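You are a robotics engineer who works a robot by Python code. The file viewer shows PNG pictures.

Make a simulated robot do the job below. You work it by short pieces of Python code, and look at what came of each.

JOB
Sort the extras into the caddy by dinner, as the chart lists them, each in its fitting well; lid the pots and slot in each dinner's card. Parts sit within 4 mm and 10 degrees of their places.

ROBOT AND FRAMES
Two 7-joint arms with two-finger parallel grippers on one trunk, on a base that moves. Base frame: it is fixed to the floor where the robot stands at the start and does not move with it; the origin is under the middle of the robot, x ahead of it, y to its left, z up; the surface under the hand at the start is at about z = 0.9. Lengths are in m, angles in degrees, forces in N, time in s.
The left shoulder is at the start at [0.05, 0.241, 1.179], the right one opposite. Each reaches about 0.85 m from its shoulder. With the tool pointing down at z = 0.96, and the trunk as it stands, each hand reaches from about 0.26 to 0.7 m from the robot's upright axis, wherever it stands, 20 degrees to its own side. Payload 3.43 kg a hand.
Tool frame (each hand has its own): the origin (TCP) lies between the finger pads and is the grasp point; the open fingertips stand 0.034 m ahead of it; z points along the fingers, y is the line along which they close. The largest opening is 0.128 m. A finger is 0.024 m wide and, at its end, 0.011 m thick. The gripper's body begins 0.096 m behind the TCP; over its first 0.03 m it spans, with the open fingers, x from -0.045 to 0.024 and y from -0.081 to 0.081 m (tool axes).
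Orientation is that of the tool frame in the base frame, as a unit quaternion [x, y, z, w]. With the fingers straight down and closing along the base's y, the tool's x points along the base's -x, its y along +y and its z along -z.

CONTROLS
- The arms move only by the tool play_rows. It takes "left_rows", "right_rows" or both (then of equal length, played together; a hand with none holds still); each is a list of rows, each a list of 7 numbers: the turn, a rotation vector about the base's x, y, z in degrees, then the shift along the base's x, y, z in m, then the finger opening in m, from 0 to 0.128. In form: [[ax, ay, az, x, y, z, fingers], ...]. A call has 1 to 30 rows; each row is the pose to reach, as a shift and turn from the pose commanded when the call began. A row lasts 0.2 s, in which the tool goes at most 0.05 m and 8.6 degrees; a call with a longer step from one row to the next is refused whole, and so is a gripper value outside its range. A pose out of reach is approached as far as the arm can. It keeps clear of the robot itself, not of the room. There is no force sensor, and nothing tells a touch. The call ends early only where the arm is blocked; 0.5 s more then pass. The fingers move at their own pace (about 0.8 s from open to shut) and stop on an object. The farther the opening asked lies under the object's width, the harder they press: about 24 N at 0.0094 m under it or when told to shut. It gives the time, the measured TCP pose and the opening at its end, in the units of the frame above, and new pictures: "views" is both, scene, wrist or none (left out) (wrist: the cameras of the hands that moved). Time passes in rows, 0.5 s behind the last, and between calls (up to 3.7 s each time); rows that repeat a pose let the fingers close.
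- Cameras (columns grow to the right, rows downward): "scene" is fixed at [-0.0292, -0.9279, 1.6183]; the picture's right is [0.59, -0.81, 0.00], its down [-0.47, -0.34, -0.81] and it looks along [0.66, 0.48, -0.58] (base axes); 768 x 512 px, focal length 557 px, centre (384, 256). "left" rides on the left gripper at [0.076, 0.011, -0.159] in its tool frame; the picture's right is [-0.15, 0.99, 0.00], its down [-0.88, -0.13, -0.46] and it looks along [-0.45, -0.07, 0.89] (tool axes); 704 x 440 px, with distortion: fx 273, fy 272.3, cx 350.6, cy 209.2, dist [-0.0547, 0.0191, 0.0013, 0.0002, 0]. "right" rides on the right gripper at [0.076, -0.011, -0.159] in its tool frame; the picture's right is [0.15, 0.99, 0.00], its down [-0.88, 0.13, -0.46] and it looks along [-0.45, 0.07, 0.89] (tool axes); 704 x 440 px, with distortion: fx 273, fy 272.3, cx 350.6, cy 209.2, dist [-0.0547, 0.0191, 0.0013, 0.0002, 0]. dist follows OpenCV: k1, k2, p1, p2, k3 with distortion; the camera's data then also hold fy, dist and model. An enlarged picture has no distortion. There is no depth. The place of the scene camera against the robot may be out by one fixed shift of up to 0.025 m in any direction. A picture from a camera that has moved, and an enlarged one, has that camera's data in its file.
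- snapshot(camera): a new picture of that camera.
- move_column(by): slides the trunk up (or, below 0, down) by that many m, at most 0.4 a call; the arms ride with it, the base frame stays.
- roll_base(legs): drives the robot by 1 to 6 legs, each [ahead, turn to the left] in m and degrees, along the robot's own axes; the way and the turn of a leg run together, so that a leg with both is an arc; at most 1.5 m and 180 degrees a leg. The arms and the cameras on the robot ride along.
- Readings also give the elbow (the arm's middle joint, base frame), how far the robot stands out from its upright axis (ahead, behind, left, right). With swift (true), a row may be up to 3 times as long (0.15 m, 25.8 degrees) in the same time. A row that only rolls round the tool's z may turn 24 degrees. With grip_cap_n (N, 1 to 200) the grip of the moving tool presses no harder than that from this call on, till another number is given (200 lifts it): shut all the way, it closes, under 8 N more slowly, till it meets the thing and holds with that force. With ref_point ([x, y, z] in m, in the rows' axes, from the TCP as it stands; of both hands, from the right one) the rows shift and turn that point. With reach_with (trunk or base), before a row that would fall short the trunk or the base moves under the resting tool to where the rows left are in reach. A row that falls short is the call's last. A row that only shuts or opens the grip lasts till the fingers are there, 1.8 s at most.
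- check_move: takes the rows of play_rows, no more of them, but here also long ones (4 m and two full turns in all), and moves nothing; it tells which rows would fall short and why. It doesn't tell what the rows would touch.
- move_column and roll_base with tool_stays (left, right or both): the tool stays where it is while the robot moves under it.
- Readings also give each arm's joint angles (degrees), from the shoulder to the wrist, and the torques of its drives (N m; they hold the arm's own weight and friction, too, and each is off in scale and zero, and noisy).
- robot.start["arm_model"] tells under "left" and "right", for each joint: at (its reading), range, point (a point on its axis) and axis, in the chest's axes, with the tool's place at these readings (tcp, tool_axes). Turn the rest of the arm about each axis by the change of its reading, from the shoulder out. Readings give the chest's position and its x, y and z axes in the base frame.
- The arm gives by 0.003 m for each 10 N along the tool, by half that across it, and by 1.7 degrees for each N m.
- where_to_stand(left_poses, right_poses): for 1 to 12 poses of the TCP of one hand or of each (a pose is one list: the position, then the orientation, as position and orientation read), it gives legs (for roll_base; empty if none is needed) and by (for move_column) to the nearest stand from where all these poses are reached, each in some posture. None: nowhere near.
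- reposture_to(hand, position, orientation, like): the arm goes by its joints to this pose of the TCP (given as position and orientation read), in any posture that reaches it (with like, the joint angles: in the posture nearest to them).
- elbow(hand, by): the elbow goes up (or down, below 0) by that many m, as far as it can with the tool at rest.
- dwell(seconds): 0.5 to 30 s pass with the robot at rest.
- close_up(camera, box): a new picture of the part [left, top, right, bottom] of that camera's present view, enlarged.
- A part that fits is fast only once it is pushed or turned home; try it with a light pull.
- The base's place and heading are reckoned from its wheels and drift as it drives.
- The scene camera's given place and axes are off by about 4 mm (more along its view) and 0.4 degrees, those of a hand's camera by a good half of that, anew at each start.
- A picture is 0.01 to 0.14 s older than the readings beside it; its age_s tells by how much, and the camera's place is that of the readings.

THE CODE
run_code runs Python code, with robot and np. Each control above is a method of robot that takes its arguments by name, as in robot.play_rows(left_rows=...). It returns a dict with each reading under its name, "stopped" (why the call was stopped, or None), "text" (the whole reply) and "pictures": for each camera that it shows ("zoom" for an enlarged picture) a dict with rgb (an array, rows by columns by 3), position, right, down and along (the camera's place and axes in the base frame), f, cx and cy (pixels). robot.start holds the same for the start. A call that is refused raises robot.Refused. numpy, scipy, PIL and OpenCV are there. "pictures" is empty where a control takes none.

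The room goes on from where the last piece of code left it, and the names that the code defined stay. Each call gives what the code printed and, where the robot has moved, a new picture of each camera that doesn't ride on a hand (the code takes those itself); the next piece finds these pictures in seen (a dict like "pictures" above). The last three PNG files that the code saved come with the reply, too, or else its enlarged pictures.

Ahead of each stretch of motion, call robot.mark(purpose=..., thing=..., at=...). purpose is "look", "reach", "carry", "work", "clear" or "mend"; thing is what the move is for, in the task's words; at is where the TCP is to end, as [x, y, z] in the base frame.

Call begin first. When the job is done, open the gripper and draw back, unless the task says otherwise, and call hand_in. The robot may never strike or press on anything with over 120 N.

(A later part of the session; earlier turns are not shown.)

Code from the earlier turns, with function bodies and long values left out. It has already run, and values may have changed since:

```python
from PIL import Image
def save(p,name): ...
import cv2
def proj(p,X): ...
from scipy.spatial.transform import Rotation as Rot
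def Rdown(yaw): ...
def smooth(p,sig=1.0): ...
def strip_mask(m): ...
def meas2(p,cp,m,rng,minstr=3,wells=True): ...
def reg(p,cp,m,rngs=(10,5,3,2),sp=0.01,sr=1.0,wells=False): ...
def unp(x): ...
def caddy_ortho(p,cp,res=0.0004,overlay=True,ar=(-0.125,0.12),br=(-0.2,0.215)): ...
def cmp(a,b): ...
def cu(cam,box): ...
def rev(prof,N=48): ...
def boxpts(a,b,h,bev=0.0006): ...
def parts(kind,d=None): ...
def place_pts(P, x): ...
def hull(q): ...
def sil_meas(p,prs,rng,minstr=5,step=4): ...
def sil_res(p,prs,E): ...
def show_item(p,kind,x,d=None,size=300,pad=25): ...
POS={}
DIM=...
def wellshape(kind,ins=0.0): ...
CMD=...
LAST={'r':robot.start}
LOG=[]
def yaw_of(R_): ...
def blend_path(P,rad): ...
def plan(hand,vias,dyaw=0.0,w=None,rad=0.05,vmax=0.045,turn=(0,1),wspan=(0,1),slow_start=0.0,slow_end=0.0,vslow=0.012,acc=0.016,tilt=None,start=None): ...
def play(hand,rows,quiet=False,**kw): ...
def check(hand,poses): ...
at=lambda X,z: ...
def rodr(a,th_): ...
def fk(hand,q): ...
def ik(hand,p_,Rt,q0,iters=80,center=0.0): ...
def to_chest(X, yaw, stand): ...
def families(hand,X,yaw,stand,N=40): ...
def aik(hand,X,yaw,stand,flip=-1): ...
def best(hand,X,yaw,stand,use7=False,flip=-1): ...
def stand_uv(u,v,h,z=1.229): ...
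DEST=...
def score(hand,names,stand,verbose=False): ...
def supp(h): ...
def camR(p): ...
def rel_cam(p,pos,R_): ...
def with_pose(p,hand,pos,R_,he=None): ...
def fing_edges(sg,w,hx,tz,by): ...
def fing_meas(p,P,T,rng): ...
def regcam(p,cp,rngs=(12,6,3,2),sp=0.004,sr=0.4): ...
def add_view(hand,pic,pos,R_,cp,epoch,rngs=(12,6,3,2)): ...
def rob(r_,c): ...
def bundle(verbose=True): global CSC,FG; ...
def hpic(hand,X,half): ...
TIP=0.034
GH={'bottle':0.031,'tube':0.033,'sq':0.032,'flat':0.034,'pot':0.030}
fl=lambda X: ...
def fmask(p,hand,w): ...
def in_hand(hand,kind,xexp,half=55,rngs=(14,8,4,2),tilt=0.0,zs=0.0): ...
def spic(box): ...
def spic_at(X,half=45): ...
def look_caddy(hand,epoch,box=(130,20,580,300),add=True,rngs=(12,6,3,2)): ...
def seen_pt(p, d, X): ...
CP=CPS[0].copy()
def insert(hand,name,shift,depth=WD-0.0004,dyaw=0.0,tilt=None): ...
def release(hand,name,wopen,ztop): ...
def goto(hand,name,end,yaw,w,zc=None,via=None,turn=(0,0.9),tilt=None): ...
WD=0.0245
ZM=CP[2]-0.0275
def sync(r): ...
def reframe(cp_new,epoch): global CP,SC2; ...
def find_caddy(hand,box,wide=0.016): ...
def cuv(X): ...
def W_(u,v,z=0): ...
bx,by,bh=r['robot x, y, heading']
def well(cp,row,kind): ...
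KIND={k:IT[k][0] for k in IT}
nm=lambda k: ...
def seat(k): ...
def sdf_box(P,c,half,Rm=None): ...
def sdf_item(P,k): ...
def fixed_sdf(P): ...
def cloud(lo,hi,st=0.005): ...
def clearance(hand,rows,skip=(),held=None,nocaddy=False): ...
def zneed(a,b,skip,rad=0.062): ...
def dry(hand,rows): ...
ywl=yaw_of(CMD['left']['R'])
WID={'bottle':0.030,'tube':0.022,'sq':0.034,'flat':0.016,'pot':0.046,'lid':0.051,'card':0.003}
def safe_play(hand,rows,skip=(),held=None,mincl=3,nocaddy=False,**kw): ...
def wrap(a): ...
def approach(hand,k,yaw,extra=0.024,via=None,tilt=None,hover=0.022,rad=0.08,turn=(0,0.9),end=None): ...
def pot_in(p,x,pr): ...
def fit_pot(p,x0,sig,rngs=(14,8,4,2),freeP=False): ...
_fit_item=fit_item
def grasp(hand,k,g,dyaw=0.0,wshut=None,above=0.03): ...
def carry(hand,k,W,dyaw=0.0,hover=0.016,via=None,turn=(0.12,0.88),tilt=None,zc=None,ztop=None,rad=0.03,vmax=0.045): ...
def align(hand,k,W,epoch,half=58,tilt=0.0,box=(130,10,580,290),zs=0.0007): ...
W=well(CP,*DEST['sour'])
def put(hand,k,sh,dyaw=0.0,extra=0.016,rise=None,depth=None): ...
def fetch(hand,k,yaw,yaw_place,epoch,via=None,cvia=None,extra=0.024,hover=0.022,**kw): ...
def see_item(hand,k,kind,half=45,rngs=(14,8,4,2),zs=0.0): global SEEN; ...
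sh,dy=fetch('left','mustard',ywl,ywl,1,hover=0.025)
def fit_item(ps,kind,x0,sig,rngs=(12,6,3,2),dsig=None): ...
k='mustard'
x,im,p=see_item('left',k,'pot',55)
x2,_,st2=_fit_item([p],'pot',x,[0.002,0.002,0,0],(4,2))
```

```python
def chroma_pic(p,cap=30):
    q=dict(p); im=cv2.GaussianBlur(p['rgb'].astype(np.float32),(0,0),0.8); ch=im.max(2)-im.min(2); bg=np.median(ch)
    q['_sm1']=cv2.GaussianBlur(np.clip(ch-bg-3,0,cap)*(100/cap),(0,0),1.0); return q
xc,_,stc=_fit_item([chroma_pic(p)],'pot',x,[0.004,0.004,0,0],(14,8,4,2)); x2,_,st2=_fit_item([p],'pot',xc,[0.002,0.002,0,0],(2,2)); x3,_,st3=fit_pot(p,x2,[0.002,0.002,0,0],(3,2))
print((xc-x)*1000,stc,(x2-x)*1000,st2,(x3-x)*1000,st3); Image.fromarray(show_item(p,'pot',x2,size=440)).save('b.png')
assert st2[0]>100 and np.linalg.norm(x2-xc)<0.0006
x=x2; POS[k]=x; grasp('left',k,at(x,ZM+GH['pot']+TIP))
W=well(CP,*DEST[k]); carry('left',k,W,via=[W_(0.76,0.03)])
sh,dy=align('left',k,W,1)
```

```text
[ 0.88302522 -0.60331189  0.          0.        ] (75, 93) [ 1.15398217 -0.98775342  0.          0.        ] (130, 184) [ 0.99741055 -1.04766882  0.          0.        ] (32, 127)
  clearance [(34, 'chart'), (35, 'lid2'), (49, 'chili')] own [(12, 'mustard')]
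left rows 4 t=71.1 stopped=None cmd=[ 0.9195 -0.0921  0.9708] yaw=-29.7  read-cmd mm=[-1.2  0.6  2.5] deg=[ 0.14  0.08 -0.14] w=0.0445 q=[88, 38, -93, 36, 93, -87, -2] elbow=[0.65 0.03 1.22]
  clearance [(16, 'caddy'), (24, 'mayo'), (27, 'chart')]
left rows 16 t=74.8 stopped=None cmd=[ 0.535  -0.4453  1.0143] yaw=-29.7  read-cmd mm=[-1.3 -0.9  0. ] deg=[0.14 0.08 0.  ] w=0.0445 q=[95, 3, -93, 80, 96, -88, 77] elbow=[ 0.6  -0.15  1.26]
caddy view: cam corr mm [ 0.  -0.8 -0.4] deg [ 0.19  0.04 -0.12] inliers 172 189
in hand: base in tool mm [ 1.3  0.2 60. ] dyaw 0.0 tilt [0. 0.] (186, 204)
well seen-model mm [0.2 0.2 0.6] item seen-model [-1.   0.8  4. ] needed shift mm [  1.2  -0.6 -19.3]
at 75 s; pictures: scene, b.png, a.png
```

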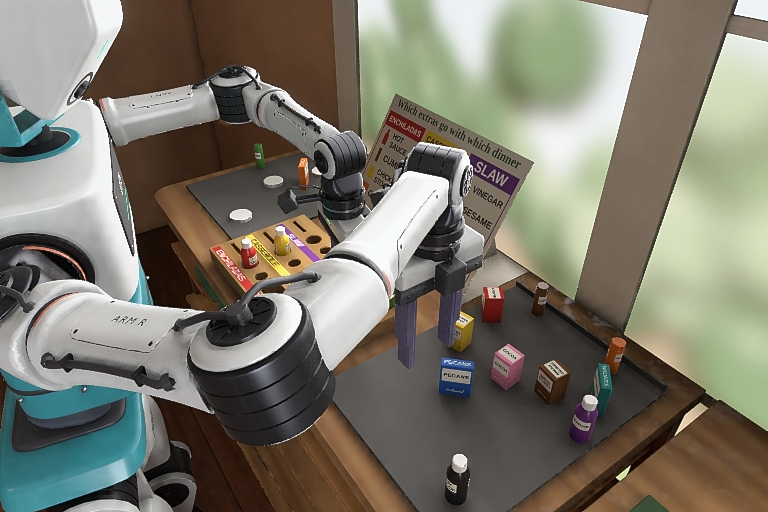

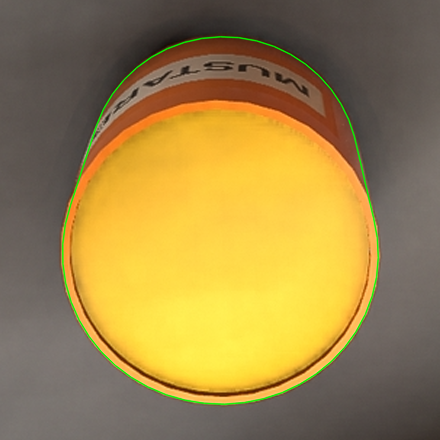

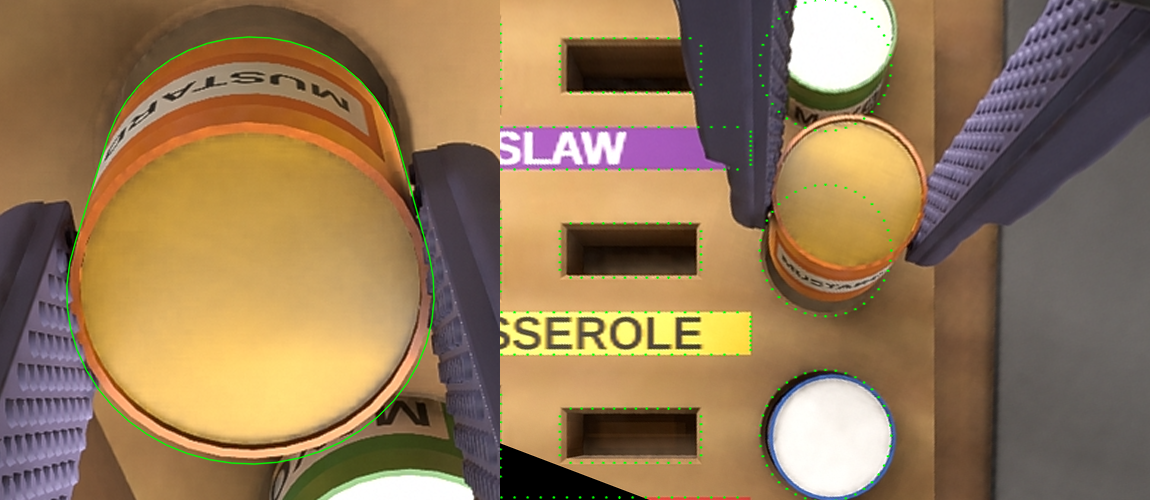

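```python
c=CMD['left']; ph=hpic('left',POS[k][:3]+[0,0,0.025],58); ph['mask']=fmask(ph,'left',0.0445); out=[]
for dx in (-0.0015,-0.0005,0.0005,0.0015):
    x0=POS[k].copy(); x0[:3]+=c['R'].apply([dx,0,0.0008])
    x,_,st_=_fit_item([ph],'pot',x0,[0.001,0.001,0,0],(3,2)); out.append((st_[0],x)); print((c['R'].inv().apply(x[:3]-c['p'])*1000).round(1),st_)
x=max(out,key=lambda o:o[0])[1]; Image.fromarray(show_item(ph,'pot',x,size=700)).save('a.png')
p,pp,d=look_caddy('left',1,add=False); sh=seen_pt(p,d,W)-x[:3]; print(sh*1000)
```

```text
[-2.2  0.  64.8] (50, 68)
[-0.5 -0.1 64.8] (68, 86)
[ 0.2  0.  64.8] (64, 87)
[ 0.9 -0.  64.8] (60, 94)
caddy view: cam corr mm [-0.  -1.  -0.7] deg [ 0.24  0.01 -0.11] inliers 170 182
[ -0.26705097   0.45325265 -14.28847074]
at 75 s; pictures: a.png
```

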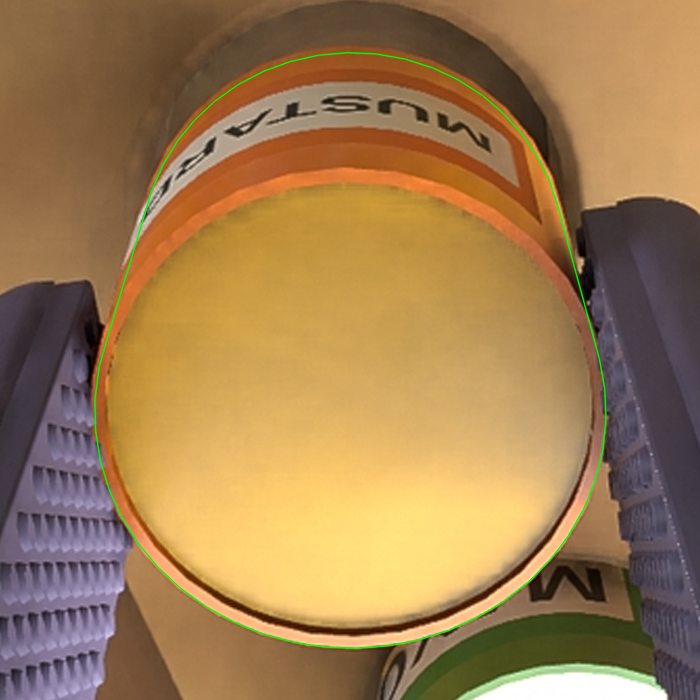

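```python
put('left','mustard',np.array([0.0,0.0003,-0.0145]))
YP=np.degrees(CP[3])-90
sh,dy=fetch('left','chili',np.degrees(POS['chili'][3])-180,YP,1)
```

```text
left rows 5 t=76.1 stopped=None cmd=[ 0.535  -0.445   0.9756] yaw=-29.7  read-cmd mm=[ 0.4 -0.9  1.1] deg=[0.14 0.08 0.  ] w=0.0445 q=[92, 3, -95, 80, 93, -85, 77] elbow=[ 0.61 -0.15  1.24]
left rows 4 t=77.8 stopped=None cmd=[ 0.535  -0.445   1.0033] yaw=-29.7  read-cmd mm=[-0.1  0.5  0.2] deg=[0.14 0.08 0.  ] w=0.0616 q=[95, 3, -95, 80, 96, -87, 77] elbow=[ 0.6  -0.15  1.25]
  clearance [(14, 'mustard'), (20, 'chili'), (35, 'caddy')]
left rows 19 t=81.9 stopped=None cmd=[ 0.8812 -0.0084  1.0278] yaw=-144.6  read-cmd mm=[ 0.7 -0.2 -0.7] deg=[-0.14  0.07 -0.08] w=0.0407 q=[97, 58, -95, 60, 93, -93, -113] elbow=[0.62 0.13 1.25]
chili seen [ 0.8793 -0.0118  0.9068] yaw 34.9 diff mm [-1.9 -3.4  0. ] -0.5 (131, 160)
  clearance [(38, 'lid1'), (41, 'lid2'), (109, 'chart')] own [(12, 'chili')]
left rows 5 t=83.8 stopped=None cmd=[ 0.8793 -0.0118  0.9748] yaw=-145.1  read-cmd mm=[1.3 0.6 0.1] deg=[-0.11 -0.03 -0.09] w=0.0147 q=[91, 58, -94, 61, 92, -87, -112] elbow=[0.62 0.13 1.22]
  clearance [(14, 'lemon'), (16, 'caddy'), (27, 'lid2')]
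left rows 18 t=87.8 stopped=None cmd=[ 0.4874 -0.3488  1.0183] yaw=-107.3  read-cmd mm=[1.5 0.1 1.3] deg=[ 0.    0.   -0.19] w=0.0147 q=[100, 16, -95, 109, 99, -85, 14] elbow=[ 0.63 -0.08  1.28]
caddy view: cam corr mm [ 2.3 -0.2  0.4] deg [ 0.18  0.06 -0.17] inliers 200 222
in hand: base in tool mm [-0.1 -0.1 65.9] dyaw -0.9 tilt [0. 0.] (73, 78)
well seen-model mm [-1.8 -0.7 -0.2] item seen-model [-0.2 -0.1  2.1] needed shift mm [ -1.7  -0.6 -18.3] yaw 1.1
at 88 s; pictures: scene, p.png, b.png, a.png
```

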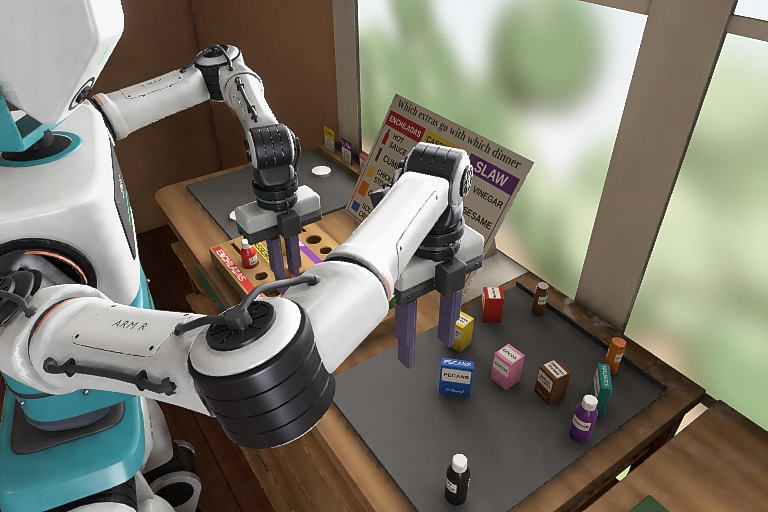

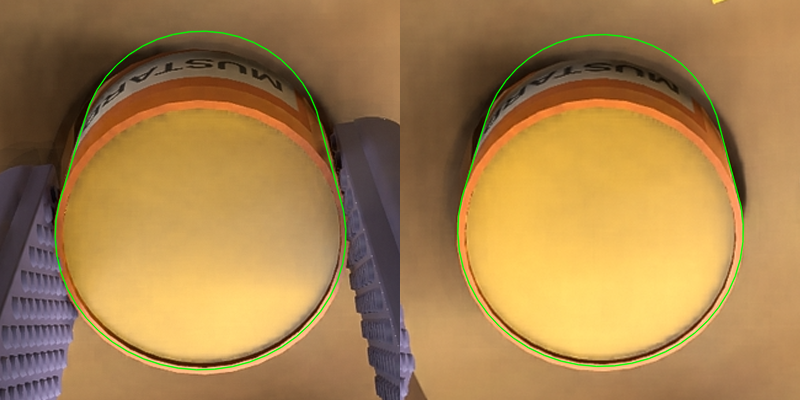

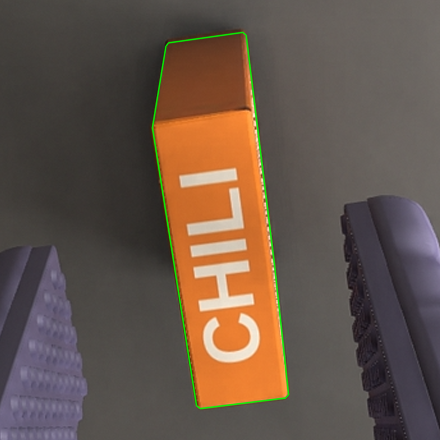

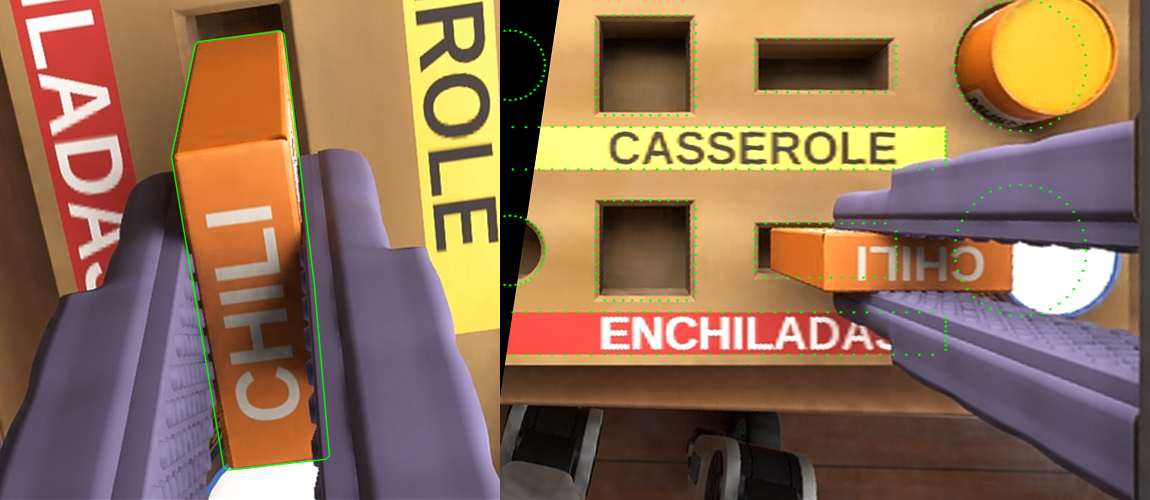

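```python
put('left','chili',np.array([-0.0016,-0.0004,-0.0173]),dyaw=0.4)
sh,dy=fetch('left','thyme',YP,YP,1)
```

```text
left rows 5 t=89.3 stopped=None cmd=[ 0.4858 -0.3492  0.9768] yaw=-106.9  read-cmd mm=[1.5 0.5 1.7] deg=[ 0.    0.   -0.25] w=0.0147 q=[96, 16, -99, 109, 94, -81, 16] elbow=[ 0.63 -0.09  1.26]
left rows 5 t=90.9 stopped=None cmd=[ 0.4858 -0.3492  1.0228] yaw=-106.9  read-cmd mm=[-0.   0.9 -0.3] deg=[-0.16  0.02 -0.09] w=0.0318 q=[100, 16, -94, 109, 99, -85, 15] elbow=[ 0.63 -0.08  1.28]
  clearance [(15, 'chili'), (18, 'lemon'), (23, 'hot')]
left rows 18 t=94.9 stopped=None cmd=[0.8869 0.1629 1.0278] yaw=-107.3  read-cmd mm=[0.  1.6 0.4] deg=[-0.23  0.12 -0.1 ] w=0.0452 q=[98, 69, -95, 47, 91, -94, -99] elbow=[0.59 0.19 1.24]
thyme seen [0.8844 0.1554 0.9068] yaw 0.8 diff mm [-2.5 -7.5  0. ] 0.0 (60, 88)
Traceback (most recent call last):
  File "code53", line 3, in <module>
    sh,dy=fetch('left','thyme',YP,YP,1)
          ~~~~~^^^^^^^^^^^^^^^^^^^^^^^^
  File "code47", line 12, in fetch
    assert np.linalg.norm((x-POS[k])[:2])<0.005 and SEEN[0]>0.55*SEEN[1] and SEEN[0]>50,'item not where expected'
           ^^^^^^^^^^^^^^^^^^^^^^^^^^^^^^^^^^^^^^^^^^^^^^^^^^^^^^^^^^^^^^^^^^^^^^^^^^^^
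AssertionError: item not where expected
at 95 s; pictures: scene, p.png, b.png
```

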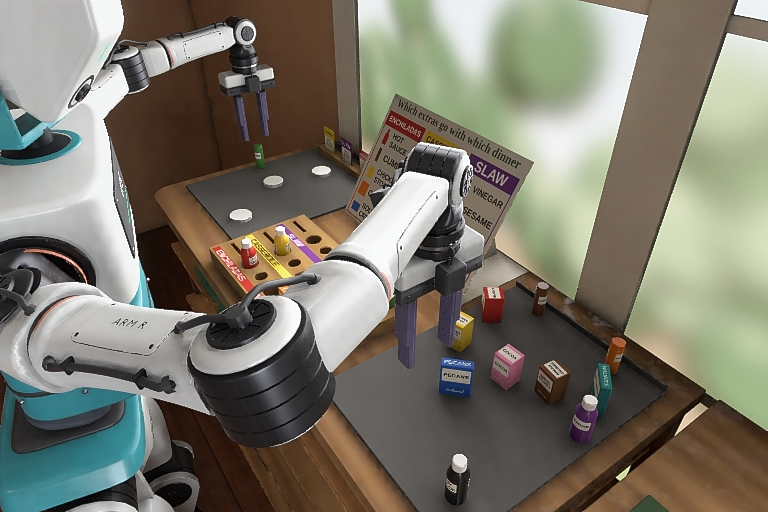

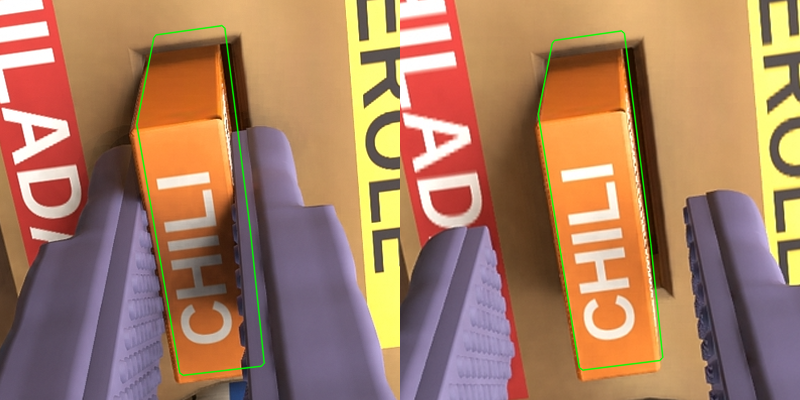

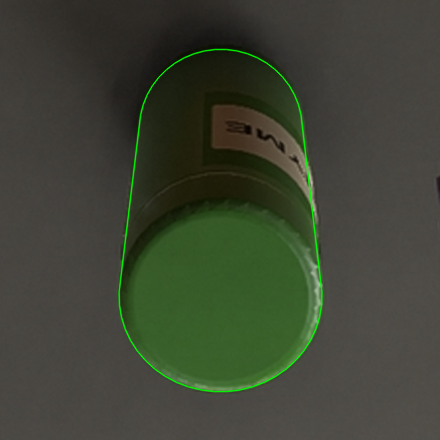

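```python
k='thyme'; x,im,p=see_item('left',k,'tube',45)
ps=spic_at(x[:3]+[0,0,0.03],43)
x2,dd,st_=_fit_item([p,ps],'tube',x,[0.004,0.004,0.004,0],(10,6,3,2)); print('two cams',x2.round(4),st_)
x3,dd,st_=_fit_item([p],'tube',x,[0.004,0.004,0.004,0],(4,3,2)); print('hand only free z',x3.round(4),st_)
xs,_,st_=_fit_item([ps],'tube',x,[0.004,0.004,0,0],(10,6,3,2)); print('scene only',xs.round(4),st_)
sn=robot.snapshot(camera='left')['pictures']['left']; save(sn,'a.png')
Image.fromarray(np.hstack([show_item(p,'tube',x2,size=440),show_item(ps,'tube',x2,size=440)])).save('b.png')
```

```text
thyme seen [0.8843 0.1555 0.9068] yaw 0.8 diff mm [-2.5 -7.5  0. ] 0.0 (70, 98)
two cams [0.8849 0.1564 0.9092 0.0134] (88, 135)
hand only free z [0.8852 0.1569 0.9105 0.0134] (89, 109)
scene only [0.8866 0.1621 0.9068 0.0134] (80, 90)
at 95 s; pictures: a.png, b.png
```

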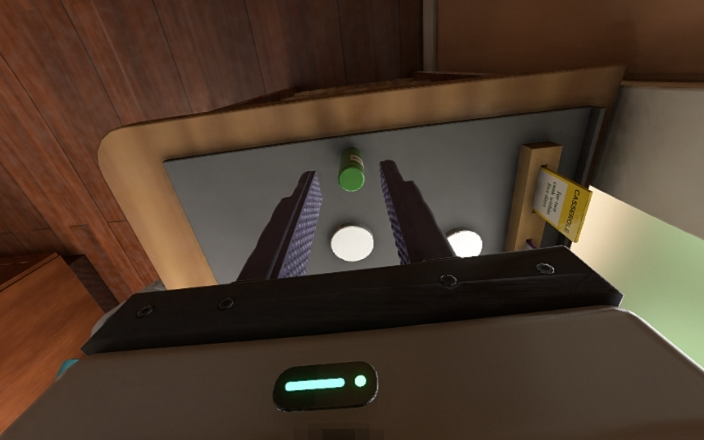

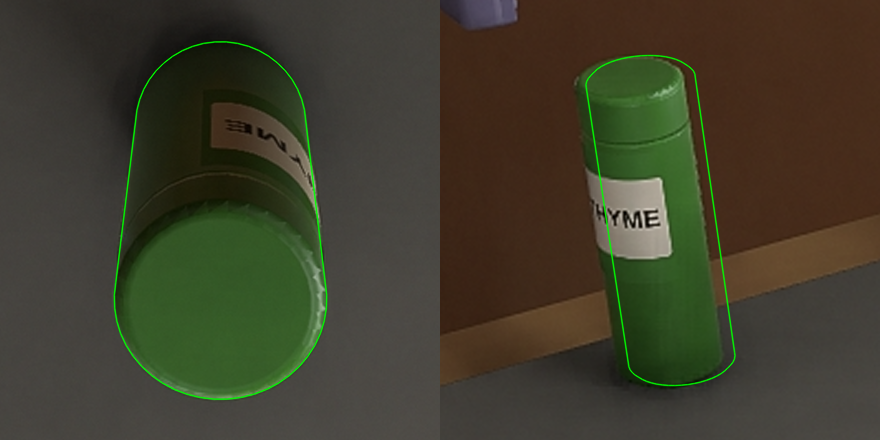

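```python
c=CMD['left']; CARDV=with_pose(cu('left',[470,50,704,290]),'left',c['p'],c['R']); CARDV_CP=CP.copy(); save(CARDV,'c.png')
LIDV=with_pose(cu('left',[310,190,500,290]),'left',c['p'],c['R'])
x=np.r_[0.8847,0.1561,ZM+0.001,0]; POS[k]=x
grasp('left',k,at(x,x[2]+GH['tube']+TIP))
W=well(CP,*DEST[k]); carry('left',k,W)
sh,dy=align('left',k,W,1)
```

```text
clearance [(67, 'lid1'), (116, 'lid2'), (154, 'c_cass')] own [(12, 'thyme')]
left rows 5 t=96.7 stopped=None cmd=[0.8847 0.1561 0.9748] yaw=-107.3  read-cmd mm=[ 0.4 -0.3  0.2] deg=[-0.07  0.09 -0.1 ] w=0.0211 q=[90, 70, -94, 50, 93, -87, -97] elbow=[0.59 0.19 1.23]
  clearance [(12, 'lemon'), (16, 'caddy'), (49, 'hot')]
left rows 17 t=100.5 stopped=None cmd=[ 0.5957 -0.2504  1.0173] yaw=-107.3  read-cmd mm=[ 0.1 -0.7  0.1] deg=[-0.07  0.09 -0.1 ] w=0.0211 q=[100, 41, -97, 114, 97, -87, -5] elbow=[0.64 0.05 1.27]
caddy view: cam corr mm [ 1.1  1.2 -1.2] deg [0.05 0.13 0.07] inliers 216 234
in hand: base in tool mm [ 1.3  0.1 67.5] dyaw 0.0 tilt [0. 0.] (59, 66)
well seen-model mm [-0.7 -1.3  1.2] item seen-model [ 0.5  1.2 -0.5] needed shift mm [ -1.2  -2.6 -14.2]
at 101 s; pictures: scene, c.png, a.png
```

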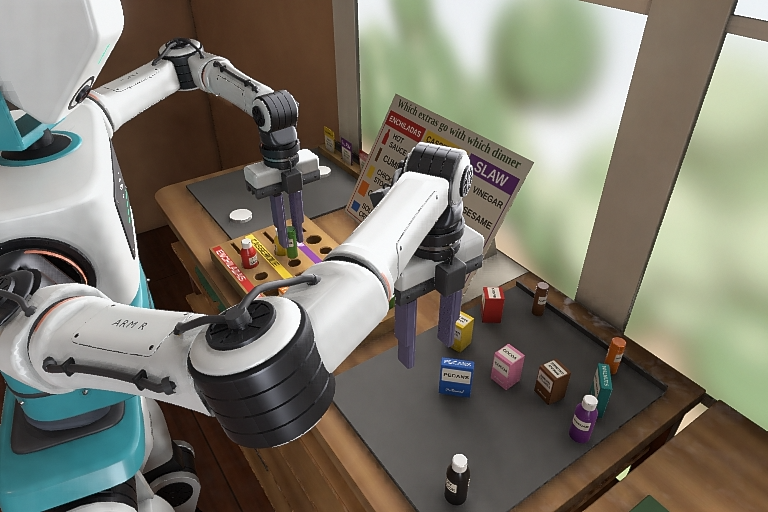

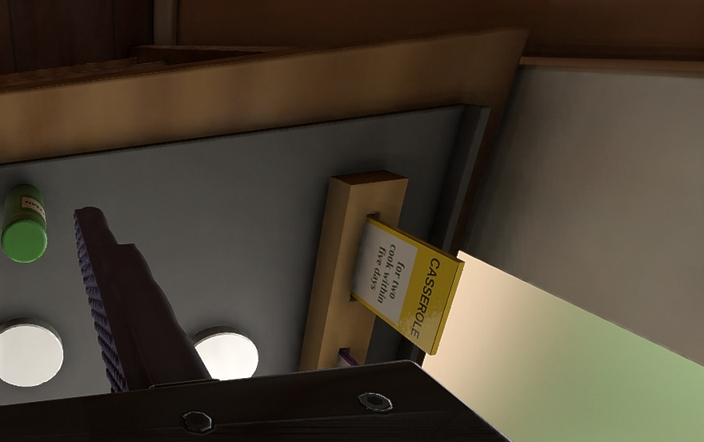

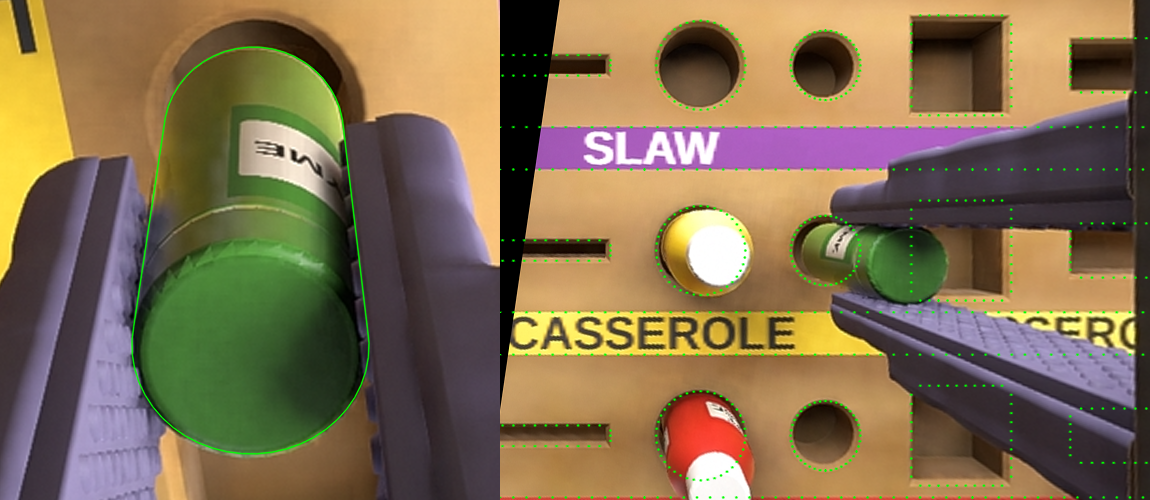

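```python
put('left','thyme',np.array([-0.0011,-0.0024,-0.0148]),rise=CP[2]-WD+0.0805)
def play2(rl,rr_):
    N=max(len(rl),len(rr_)); rl=rl+[rl[-1]]*(N-len(rl)); rr_=rr_+[rr_[-1]]*(N-len(rr_))
    txt=robot.check_move(left_rows=rl,right_rows=rr_)['text']; assert 'every row' in txt,txt
    r=robot.play_rows(left_rows=rl,right_rows=rr_); LAST['r']=r
    for hand,rows in (('left',rl),('right',rr_)):
        c=CMD[hand]; l=rows[-1]; c['p']=c['p']+np.array(l[3:6]); c['R']=Rot.from_rotvec(l[:3],degrees=True)*c['R']; c['w']=l[6]
        dp=np.array(r[hand+'_position'])-c['p']; LOG.append((hand,c['p'].copy(),c['R'],dp,None)); print(hand,c['p'].round(4),(dp*1000).round(1),np.round(r[hand+'_joint angles']).astype(int).tolist())
    assert not r['stopped'],r['text']; return r
HL=-22.0; hnow=bh-np.degrees(CP[3]); ax_=np.array([bx,by,0]); waitL=Rot.from_euler('z',hnow-HL,degrees=True).apply(at(POS['lid3'],0)-ax_)+ax_+[0,0,1.03]
rl=plan('left',[at(CMD['left']['p']+(waitL-CMD['left']['p'])*0.4,1.045),waitL],wrap(np.degrees(CP[3])-45+hnow-HL-yaw_of(CMD['left']['R'])),w=0.075,rad=0.08,turn=(0.1,0.95),wspan=(0.3,0.9))
k='pecans'; ywp=np.degrees(POS[k][3])-180; end=at(POS[k],ZM+0.065+0.022+TIP)
rr_=plan('right',[at(end,1.05),end],wrap(ywp-yaw_of(CMD['right']['R'])),w=0.04,rad=0.05,turn=(0,0.9))
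print(clearance('left',rl),clearance('right',rr_)); assert clearance('left',rl)[0][0]>5 and clearance('right',rr_)[0][0]>5
robot.mark(purpose='reach',thing='pecans',at=fl(end)); r=play2(rl,rr_)
x,im,p=see_item('right',k,'flat',55); Image.fromarray(im).save('b.png')
```

```text
left rows 5 t=102.0 stopped=None cmd=[ 0.5946 -0.2528  0.9783] yaw=-107.3  read-cmd mm=[ 0.  -0.2 -0.7] deg=[-0.07  0.09 -0.1 ] w=0.0211 q=[96, 40, -99, 114, 92, -83, -4] elbow=[0.64 0.04 1.25]
left rows 5 t=103.8 stopped=None cmd=[ 0.5946 -0.2528  1.0383] yaw=-107.3  read-cmd mm=[-0.2  1.1  0.3] deg=[-0.07  0.09 -0.1 ] w=0.0379 q=[102, 40, -95, 113, 99, -89, -5] elbow=[0.64 0.05 1.28]
[(16, 'lemon'), (25, 'hot'), (30, 'thyme')] [(25, 'pecans'), (52, 'cocoa'), (62, 'chicken')]
left [0.6387 0.0844 1.03  ] [ 0.7  0.6 -0.1] [104, 105, -93, 125, 93, -101, -2]
right [ 0.5247 -0.6732  1.0278] [1.  2.  0.3] [104, 38, -106, 76, -77, 86, -109]
pecans seen [ 0.527  -0.6729  0.9067] yaw 116.0 diff mm [2.2 0.4 0. ] 0.0 (31, 47)
at 107 s; pictures: scene, p.png, b.png
```

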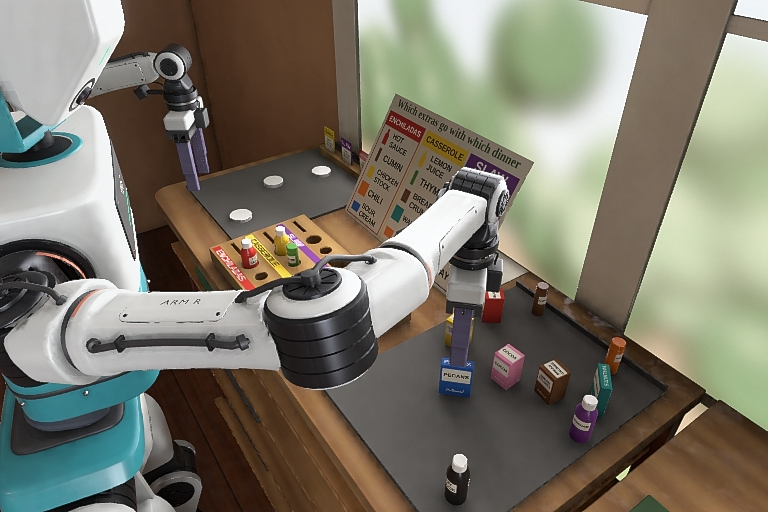

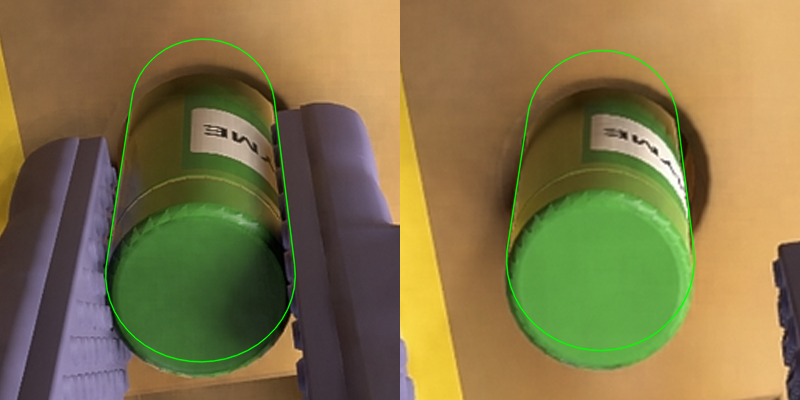

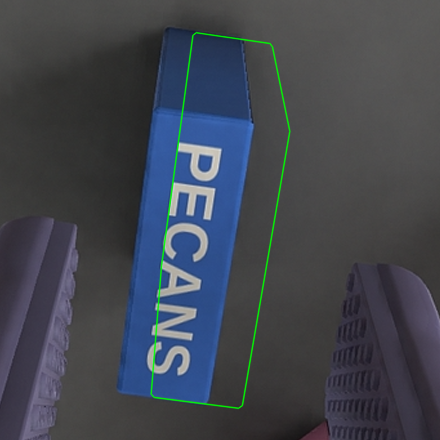

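```python
def coarse(p,kind,x0,R_=0.009,st=0.0005):
    img=smooth(p,1.5); gx=cv2.Sobel(img,cv2.CV_32F,1,0,ksize=3)/8; gy=cv2.Sobel(img,cv2.CV_32F,0,1,ksize=3)/8
    prs=[place_pts(P,x0) for P in parts(kind)]; Hs=[hull(proj(p,P)) for P in prs]; Q=[];Nn=[]
    for i,(V,eq) in enumerate(Hs):
        V2=np.vstack([V,V[:1]]); cs=np.r_[0,np.cumsum(np.linalg.norm(np.diff(V2,axis=0),axis=1))]; s_=np.arange(0,cs[-1],4); q=np.c_[np.interp(s_,cs,V2[:,0]),np.interp(s_,cs,V2[:,1])]
        keep=np.ones(len(q),bool)
        for j,(V_,e_) in enumerate(Hs):
            if j!=i: keep&=(q@e_[:,:2].T+e_[:,2]).max(1)>3
        Q.append(q[keep]); Nn.append(eq[(q@eq[:,:2].T+eq[:,2]).argmax(1),:2][keep])
    Q=np.vstack(Q);Nn=np.vstack(Nn); g=np.arange(-R_,R_+1e-9,st); O=np.array([(a,b,0) for a in g for b in g]); ctr=np.asarray(x0[:3])+[0,0,DIM[kind][1]*0.6]
    S=proj(p,ctr+O)-proj(p,ctr); X=(Q[None,:,0]+S[:,None,0]).astype(np.float32); Y=(Q[None,:,1]+S[:,None,1]).astype(np.float32)
    G=np.linalg.norm(cv2.remap(gx,X,Y,cv2.INTER_LINEAR)*Nn[None,:,0,None]+cv2.remap(gy,X,Y,cv2.INTER_LINEAR)*Nn[None,:,1,None],axis=2)
    sc_=np.sqrt(np.minimum(G,12)).mean(1); x=np.array(x0,float); x[:3]+=O[sc_.argmax()]; return x
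def see_item(hand,k,kind,half=45,rngs=(6,4,2),zs=0.0):
    global SEEN
    x0=POS[k].copy(); p=hpic(hand,x0[:3]+[0,0,DIM[kind][1]/2],half); p['mask']=fmask(p,hand,LAST['r'][hand+'_width'])
    x,_,st_=fit_item([p],kind,coarse(p,kind,x0),[0.004,0.004,zs,0.06 if kind in('sq','flat','card') else 0],rngs); SEEN=st_
    print(k,'seen',x[:3].round(4),'yaw %.1f'%np.degrees(x[3]),'diff mm',((x-x0)[:3]*1000).round(1),'%.1f'%np.degrees(x[3]-x0[3]),st_)
    return x,show_item(p,kind,x,size=440),p
def take(hand,k,yaw_place,epoch,cvia=None,**kw):
    kind=KIND[k]; x,im,p=see_item(hand,k,kind,55); Image.fromarray(im).save('b.png')
    assert np.linalg.norm((x-POS[k])[:2])<0.008 and SEEN[0]>0.6*SEEN[1] and SEEN[0]>60,'item not where expected'
    dy=(np.degrees(x[3])-yaw_of(CMD[hand]['R'])+45)%90-45 if kind in('sq','flat') else 0.0
    POS[k]=x; grasp(hand,k,at(x,ZM+GH[kind]+TIP),dy)
    W=well(CP,*DEST[k]); carry(hand,k,W,wrap(yaw_place-yaw_of(CMD[hand]['R'])),via=cvia,**kw)
    return align(hand,k,W,epoch)
DIM['tube'][1]=0.0657; DIM['flat'][1]=0.0655
sh,dy=take('right','pecans',YP,1)
```

```text
pecans seen [ 0.5215 -0.6753  0.9067] yaw 115.8 diff mm [-3.2 -2.1  0. ] -0.1 (173, 176)
  clearance [(44, 'cocoa'), (53, 'chicken'), (112, 'bread')] own [(11, 'pecans')]
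right rows 5 t=108.6 stopped=None cmd=[ 0.5215 -0.6753  0.9748] yaw=-64.2  read-cmd mm=[0.9 0.3 1.3] deg=[ 0.06  0.1  -0.08] w=0.0147 q=[99, 39, -107, 77, -80, 81, -109] elbow=[ 0.23 -0.69  1.26]
  clearance [(14, 'mayo'), (16, 'caddy'), (35, 'chicken')]
right rows 11 t=111.2 stopped=None cmd=[ 0.6289 -0.3929  1.0184] yaw=-107.3  read-cmd mm=[0.1 0.3 2. ] deg=[0.34 0.11 0.15] w=0.0147 q=[103, -1, -104, 65, -72, 83, -39] elbow=[ 0.37 -0.54  1.28]
caddy view: cam corr mm [0.9 0.4 1.5] deg [0.34 0.   0.14] inliers 184 206
in hand: base in tool mm [ 1.4  0.2 67.4] dyaw 0.7 tilt [0. 0.] (80, 86)
well seen-model mm [-1.1 -1.8 -1. ] item seen-model [0.6 1.3 0.8] needed shift mm [ -1.7  -3.1 -17.7] yaw -0.8
at 111 s; pictures: scene, b.png, a.png
```

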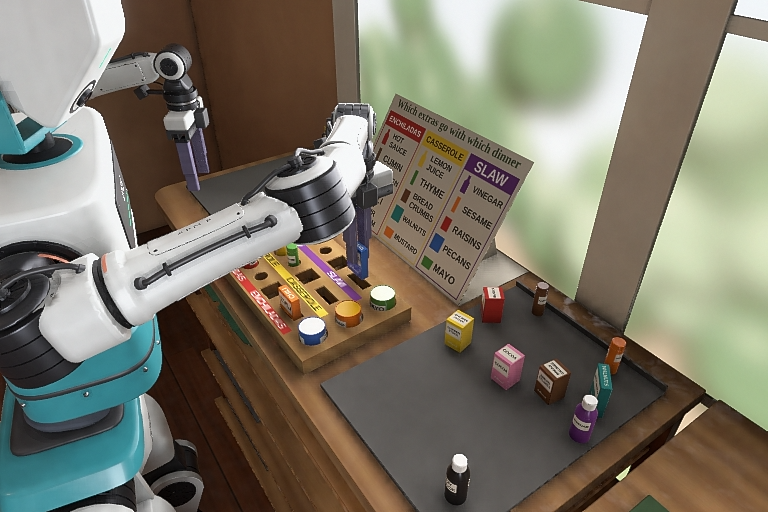

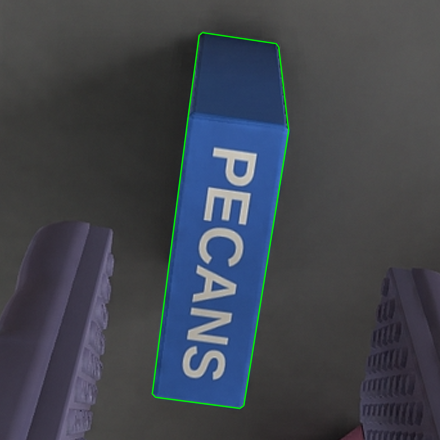

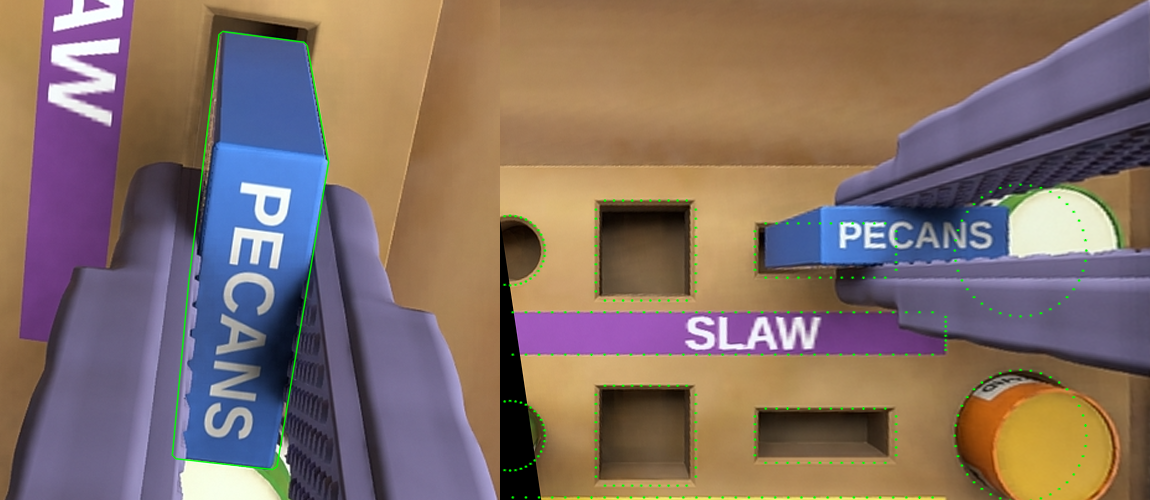

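```python
put('right','pecans',np.array([-0.0016,-0.0030,-0.0175]),dyaw=-0.3)
approach('right','chicken',np.degrees(POS['chicken'][3])-90)
sh,dy=take('right','chicken',YP,1)
```

```text
right rows 5 t=112.6 stopped=None cmd=[ 0.6273 -0.3959  0.9767] yaw=-107.6  read-cmd mm=[1.  0.4 2.5] deg=[ 0.41  0.02 -0.21] w=0.0147 q=[99, 0, -106, 66, -74, 79, -38] elbow=[ 0.37 -0.55  1.27]
right rows 5 t=114.5 stopped=None cmd=[ 0.6273 -0.3959  1.0233] yaw=-107.6  read-cmd mm=[ 1.  -2.9  2.7] deg=[ 0.41  0.02 -0.21] w=0.0318 q=[104, 0, -105, 66, -71, 82, -39] elbow=[ 0.37 -0.55  1.3 ]
  clearance [(14, 'pecans'), (24, 'chicken'), (33, 'mayo')]
right rows 8 t=116.5 stopped=None cmd=[ 0.6212 -0.6218  1.0207] yaw=-95.3  read-cmd mm=[-1.3  1.3  0.7] deg=[ 0.32 -0.02 -0.12] w=0.0579 q=[100, 16, -105, 52, -75, 86, -81] elbow=[ 0.32 -0.62  1.27]
chicken seen [ 0.6187 -0.6253  0.9067] yaw -5.2 diff mm [-2.6 -3.6  0. ] 0.1 (177, 179)
  clearance [(29, 'raisins'), (71, 'cocoa'), (75, 'chart')] own [(12, 'chicken')]
right rows 5 t=118.6 stopped=None cmd=[ 0.6187 -0.6253  0.9728] yaw=-95.2  read-cmd mm=[ 0.6 -0.4  0. ] deg=[ 0.24 -0.09 -0.3 ] w=0.0328 q=[95, 17, -106, 52, -77, 82, -81] elbow=[ 0.32 -0.63  1.25]
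  clearance [(13, 'chili'), (16, 'caddy'), (34, 'mayo')]
right rows 13 t=121.6 stopped=None cmd=[ 0.5088 -0.2802  1.0164] yaw=-107.3  read-cmd mm=[ 0.8 -1.8  2. ] deg=[0.25 0.04 0.22] w=0.0328 q=[109, -1, -103, 97, -72, 75, -9] elbow=[ 0.36 -0.54  1.32]
caddy view: cam corr mm [-0.6 -0.3  1.1] deg [0.15 0.03 0.25] inliers 271 307
in hand: base in tool mm [ 3.2  0.1 66.4] dyaw -0.1 tilt [0. 0.] (103, 111)
well seen-model mm [ 0.3 -0.3 -0.9] item seen-model [ 1.1  3.  -0.3] needed shift mm [ -0.7  -3.3 -16.7] yaw -0.2
at 122 s; pictures: scene, p.png, b.png, a.png
```

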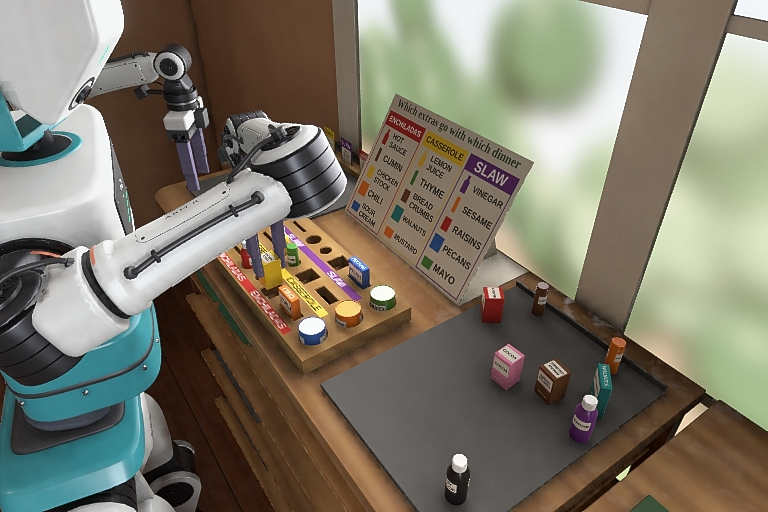

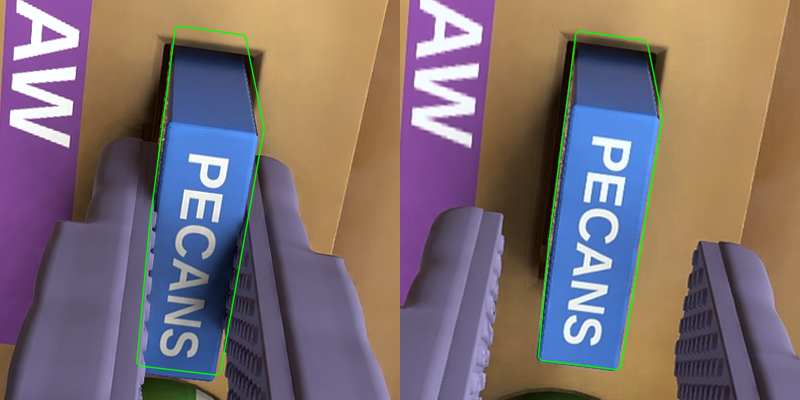

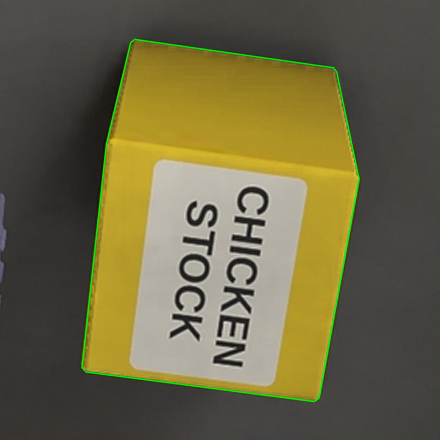

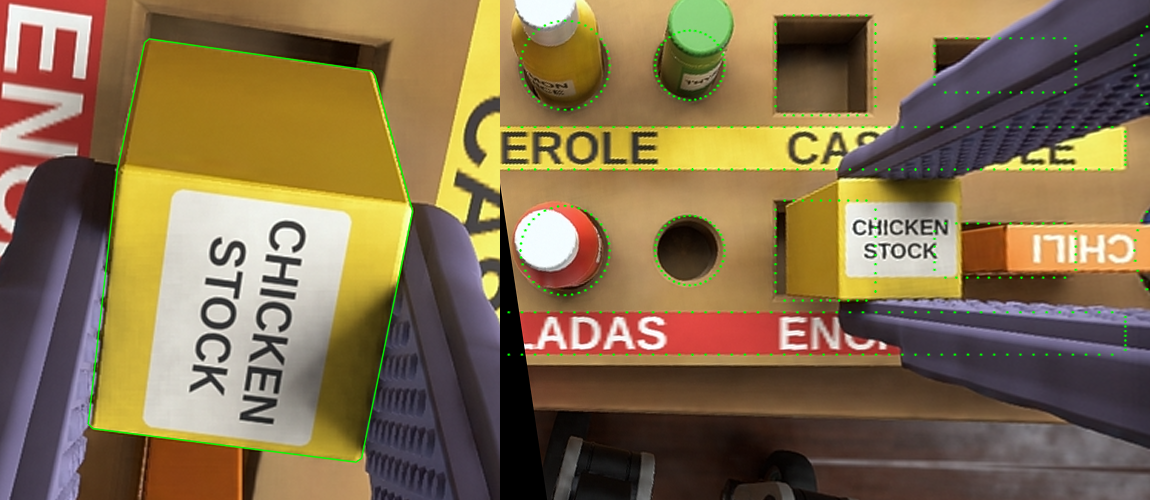

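```python
put('right','chicken',np.array([-0.0007,-0.0030,-0.0165]),dyaw=-0.1,rise=CP[2]-WD+0.0805)
robot.mark(purpose='reach',thing='raisins',at=fl(at(POS['raisins'],1.02)))
r=robot.roll_base(legs=[[0.0,float(29.0-hnow)]],tool_stays='right'); print(r['text']); sync(r)
save(robot.snapshot(camera='right')['pictures']['right'],'a.png')
```

```text
right rows 5 t=123.1 stopped=None cmd=[ 0.5081 -0.2832  0.9757] yaw=-107.4  read-cmd mm=[ 0.8 -1.3  1.5] deg=[ 0.32 -0.05 -0.25] w=0.0328 q=[107, -2, -107, 98, -75, 70, -8] elbow=[ 0.37 -0.54  1.31]
right rows 5 t=124.7 stopped=None cmd=[ 0.5081 -0.2832  1.0383] yaw=-107.4  read-cmd mm=[ 1.1 -0.1  0.8] deg=[ 0.41  0.02 -0.25] w=0.0501 q=[112, 0, -101, 97, -69, 77, -10] elbow=[ 0.36 -0.54  1.34]
clock: 131.2
left_position: [0.3559, 0.3238, 1.0298]
left_orientation: [0.109, 0.994, 0.0, 0.0]
left_width: 0.0749
left_joint angles: [107.8, 105.1, -96.2, 125.4, 92.7, -101.6, -2.2]
left_joint torques: [4.4, -3.7, 6.25, 0.21, 0.19, 0.09, -0.21]
left_elbow: [0.0644, 0.3544, 1.2038]
right_position: [0.507, -0.2886, 1.0395]
right_orientation: [0.812, 0.583, 0.003, 0.002]
right_width: 0.0501
right_joint angles: [122.8, 47.3, -113.2, 134.8, -73.2, 76.4, 20.2]
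right_joint torques: [9.47, -2.26, 4.34, -0.98, -0.07, -0.06, 0.04]
right_elbow: [0.4952, -0.5816, 1.3404]
trunk travel left (down, up): [-0.397, 0.004]
robot x, y, heading: [0.173, -0.1815, 10.7]
stands out: [0.376, 0.28, 0.603, 0.524]
chest position: [0.1736, -0.1793, 1.2259]
chest axes: [[0.9829, 0.184, -0.0001], [-0.184, 0.9829, 0.0], [0.0001, 0.0, 1.0]]
at 131 s; pictures: scene, p.png, a.png
```

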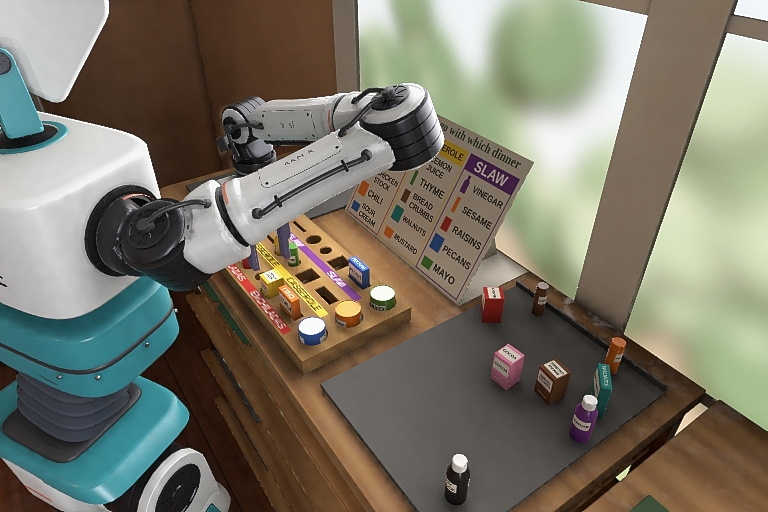

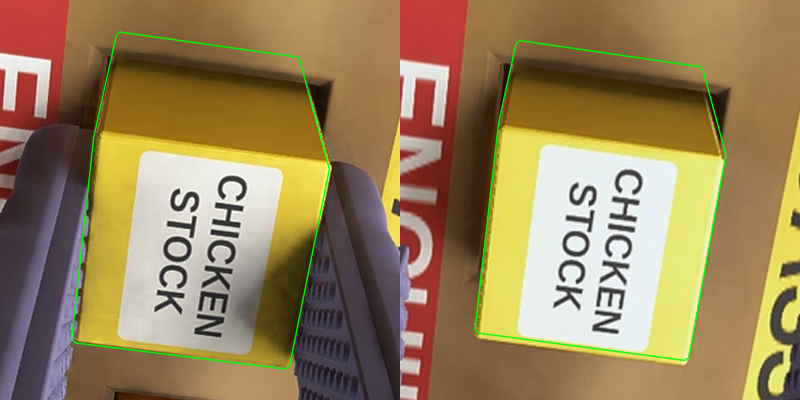

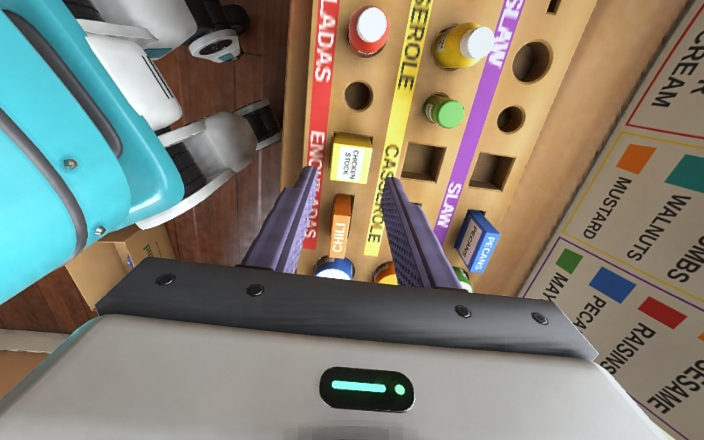

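```python
cp,p=find_caddy('right',[250,0,620,260]); reframe(cp,2); bx,by,bh=r['robot x, y, heading']; hnow=bh-np.degrees(CP[3]); print('base',cuv([bx,by]),hnow)
YP=np.degrees(CP[3])-90
k='raisins'; yw=np.degrees(POS[k][3])-180; c=CMD['right']
for y_ in (yw,yw+90):
    st0=dict(p=at(POS[k],1.07),R=Rdown(y_),w=0.058); keep=dict(c); c.update(st0); print(y_,clearance('right',plan('right',[at(POS[k],0.973)]),[k])); c.update(keep)
for k in ('raisins','bread','walnuts','vinegar','cumin'):
    y_={'raisins':yw,'bread':np.degrees(POS['bread'][3])-90,'walnuts':np.degrees(POS['walnuts'][3])-180,'vinegar':YP,'cumin':YP+65}[k]; W=well(CP,*DEST[k]); print(k,end=': ')
    check('right',[(at(POS[k],1.04),y_),(at(POS[k],0.973),y_),(at(POS[k],1.06),y_),(at(W,1.065),YP),(at(W,0.975),YP)])
```

```text
match 0.49 cp [ 0.578  -0.3069  0.9348] -18.03 265 287
reframe mm [-1.9 -4.5  0. ] deg -0.73
base [ 0.21656527 -0.11965221] 28.731780169513495
-146.15521816161285 [(4, 'chart'), (32, 'cumin'), (95, 'postR')]
-56.15521816161285 [(14, 'chart'), (67, 'cumin'), (81, 'cocoa')]
raisins: every row is in reach
bread: every row is in reach
walnuts: every row is in reach
vinegar: every row is in reach
cumin: every row is in reach
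at 131 s; pictures: scene, 283_zoom.png
```

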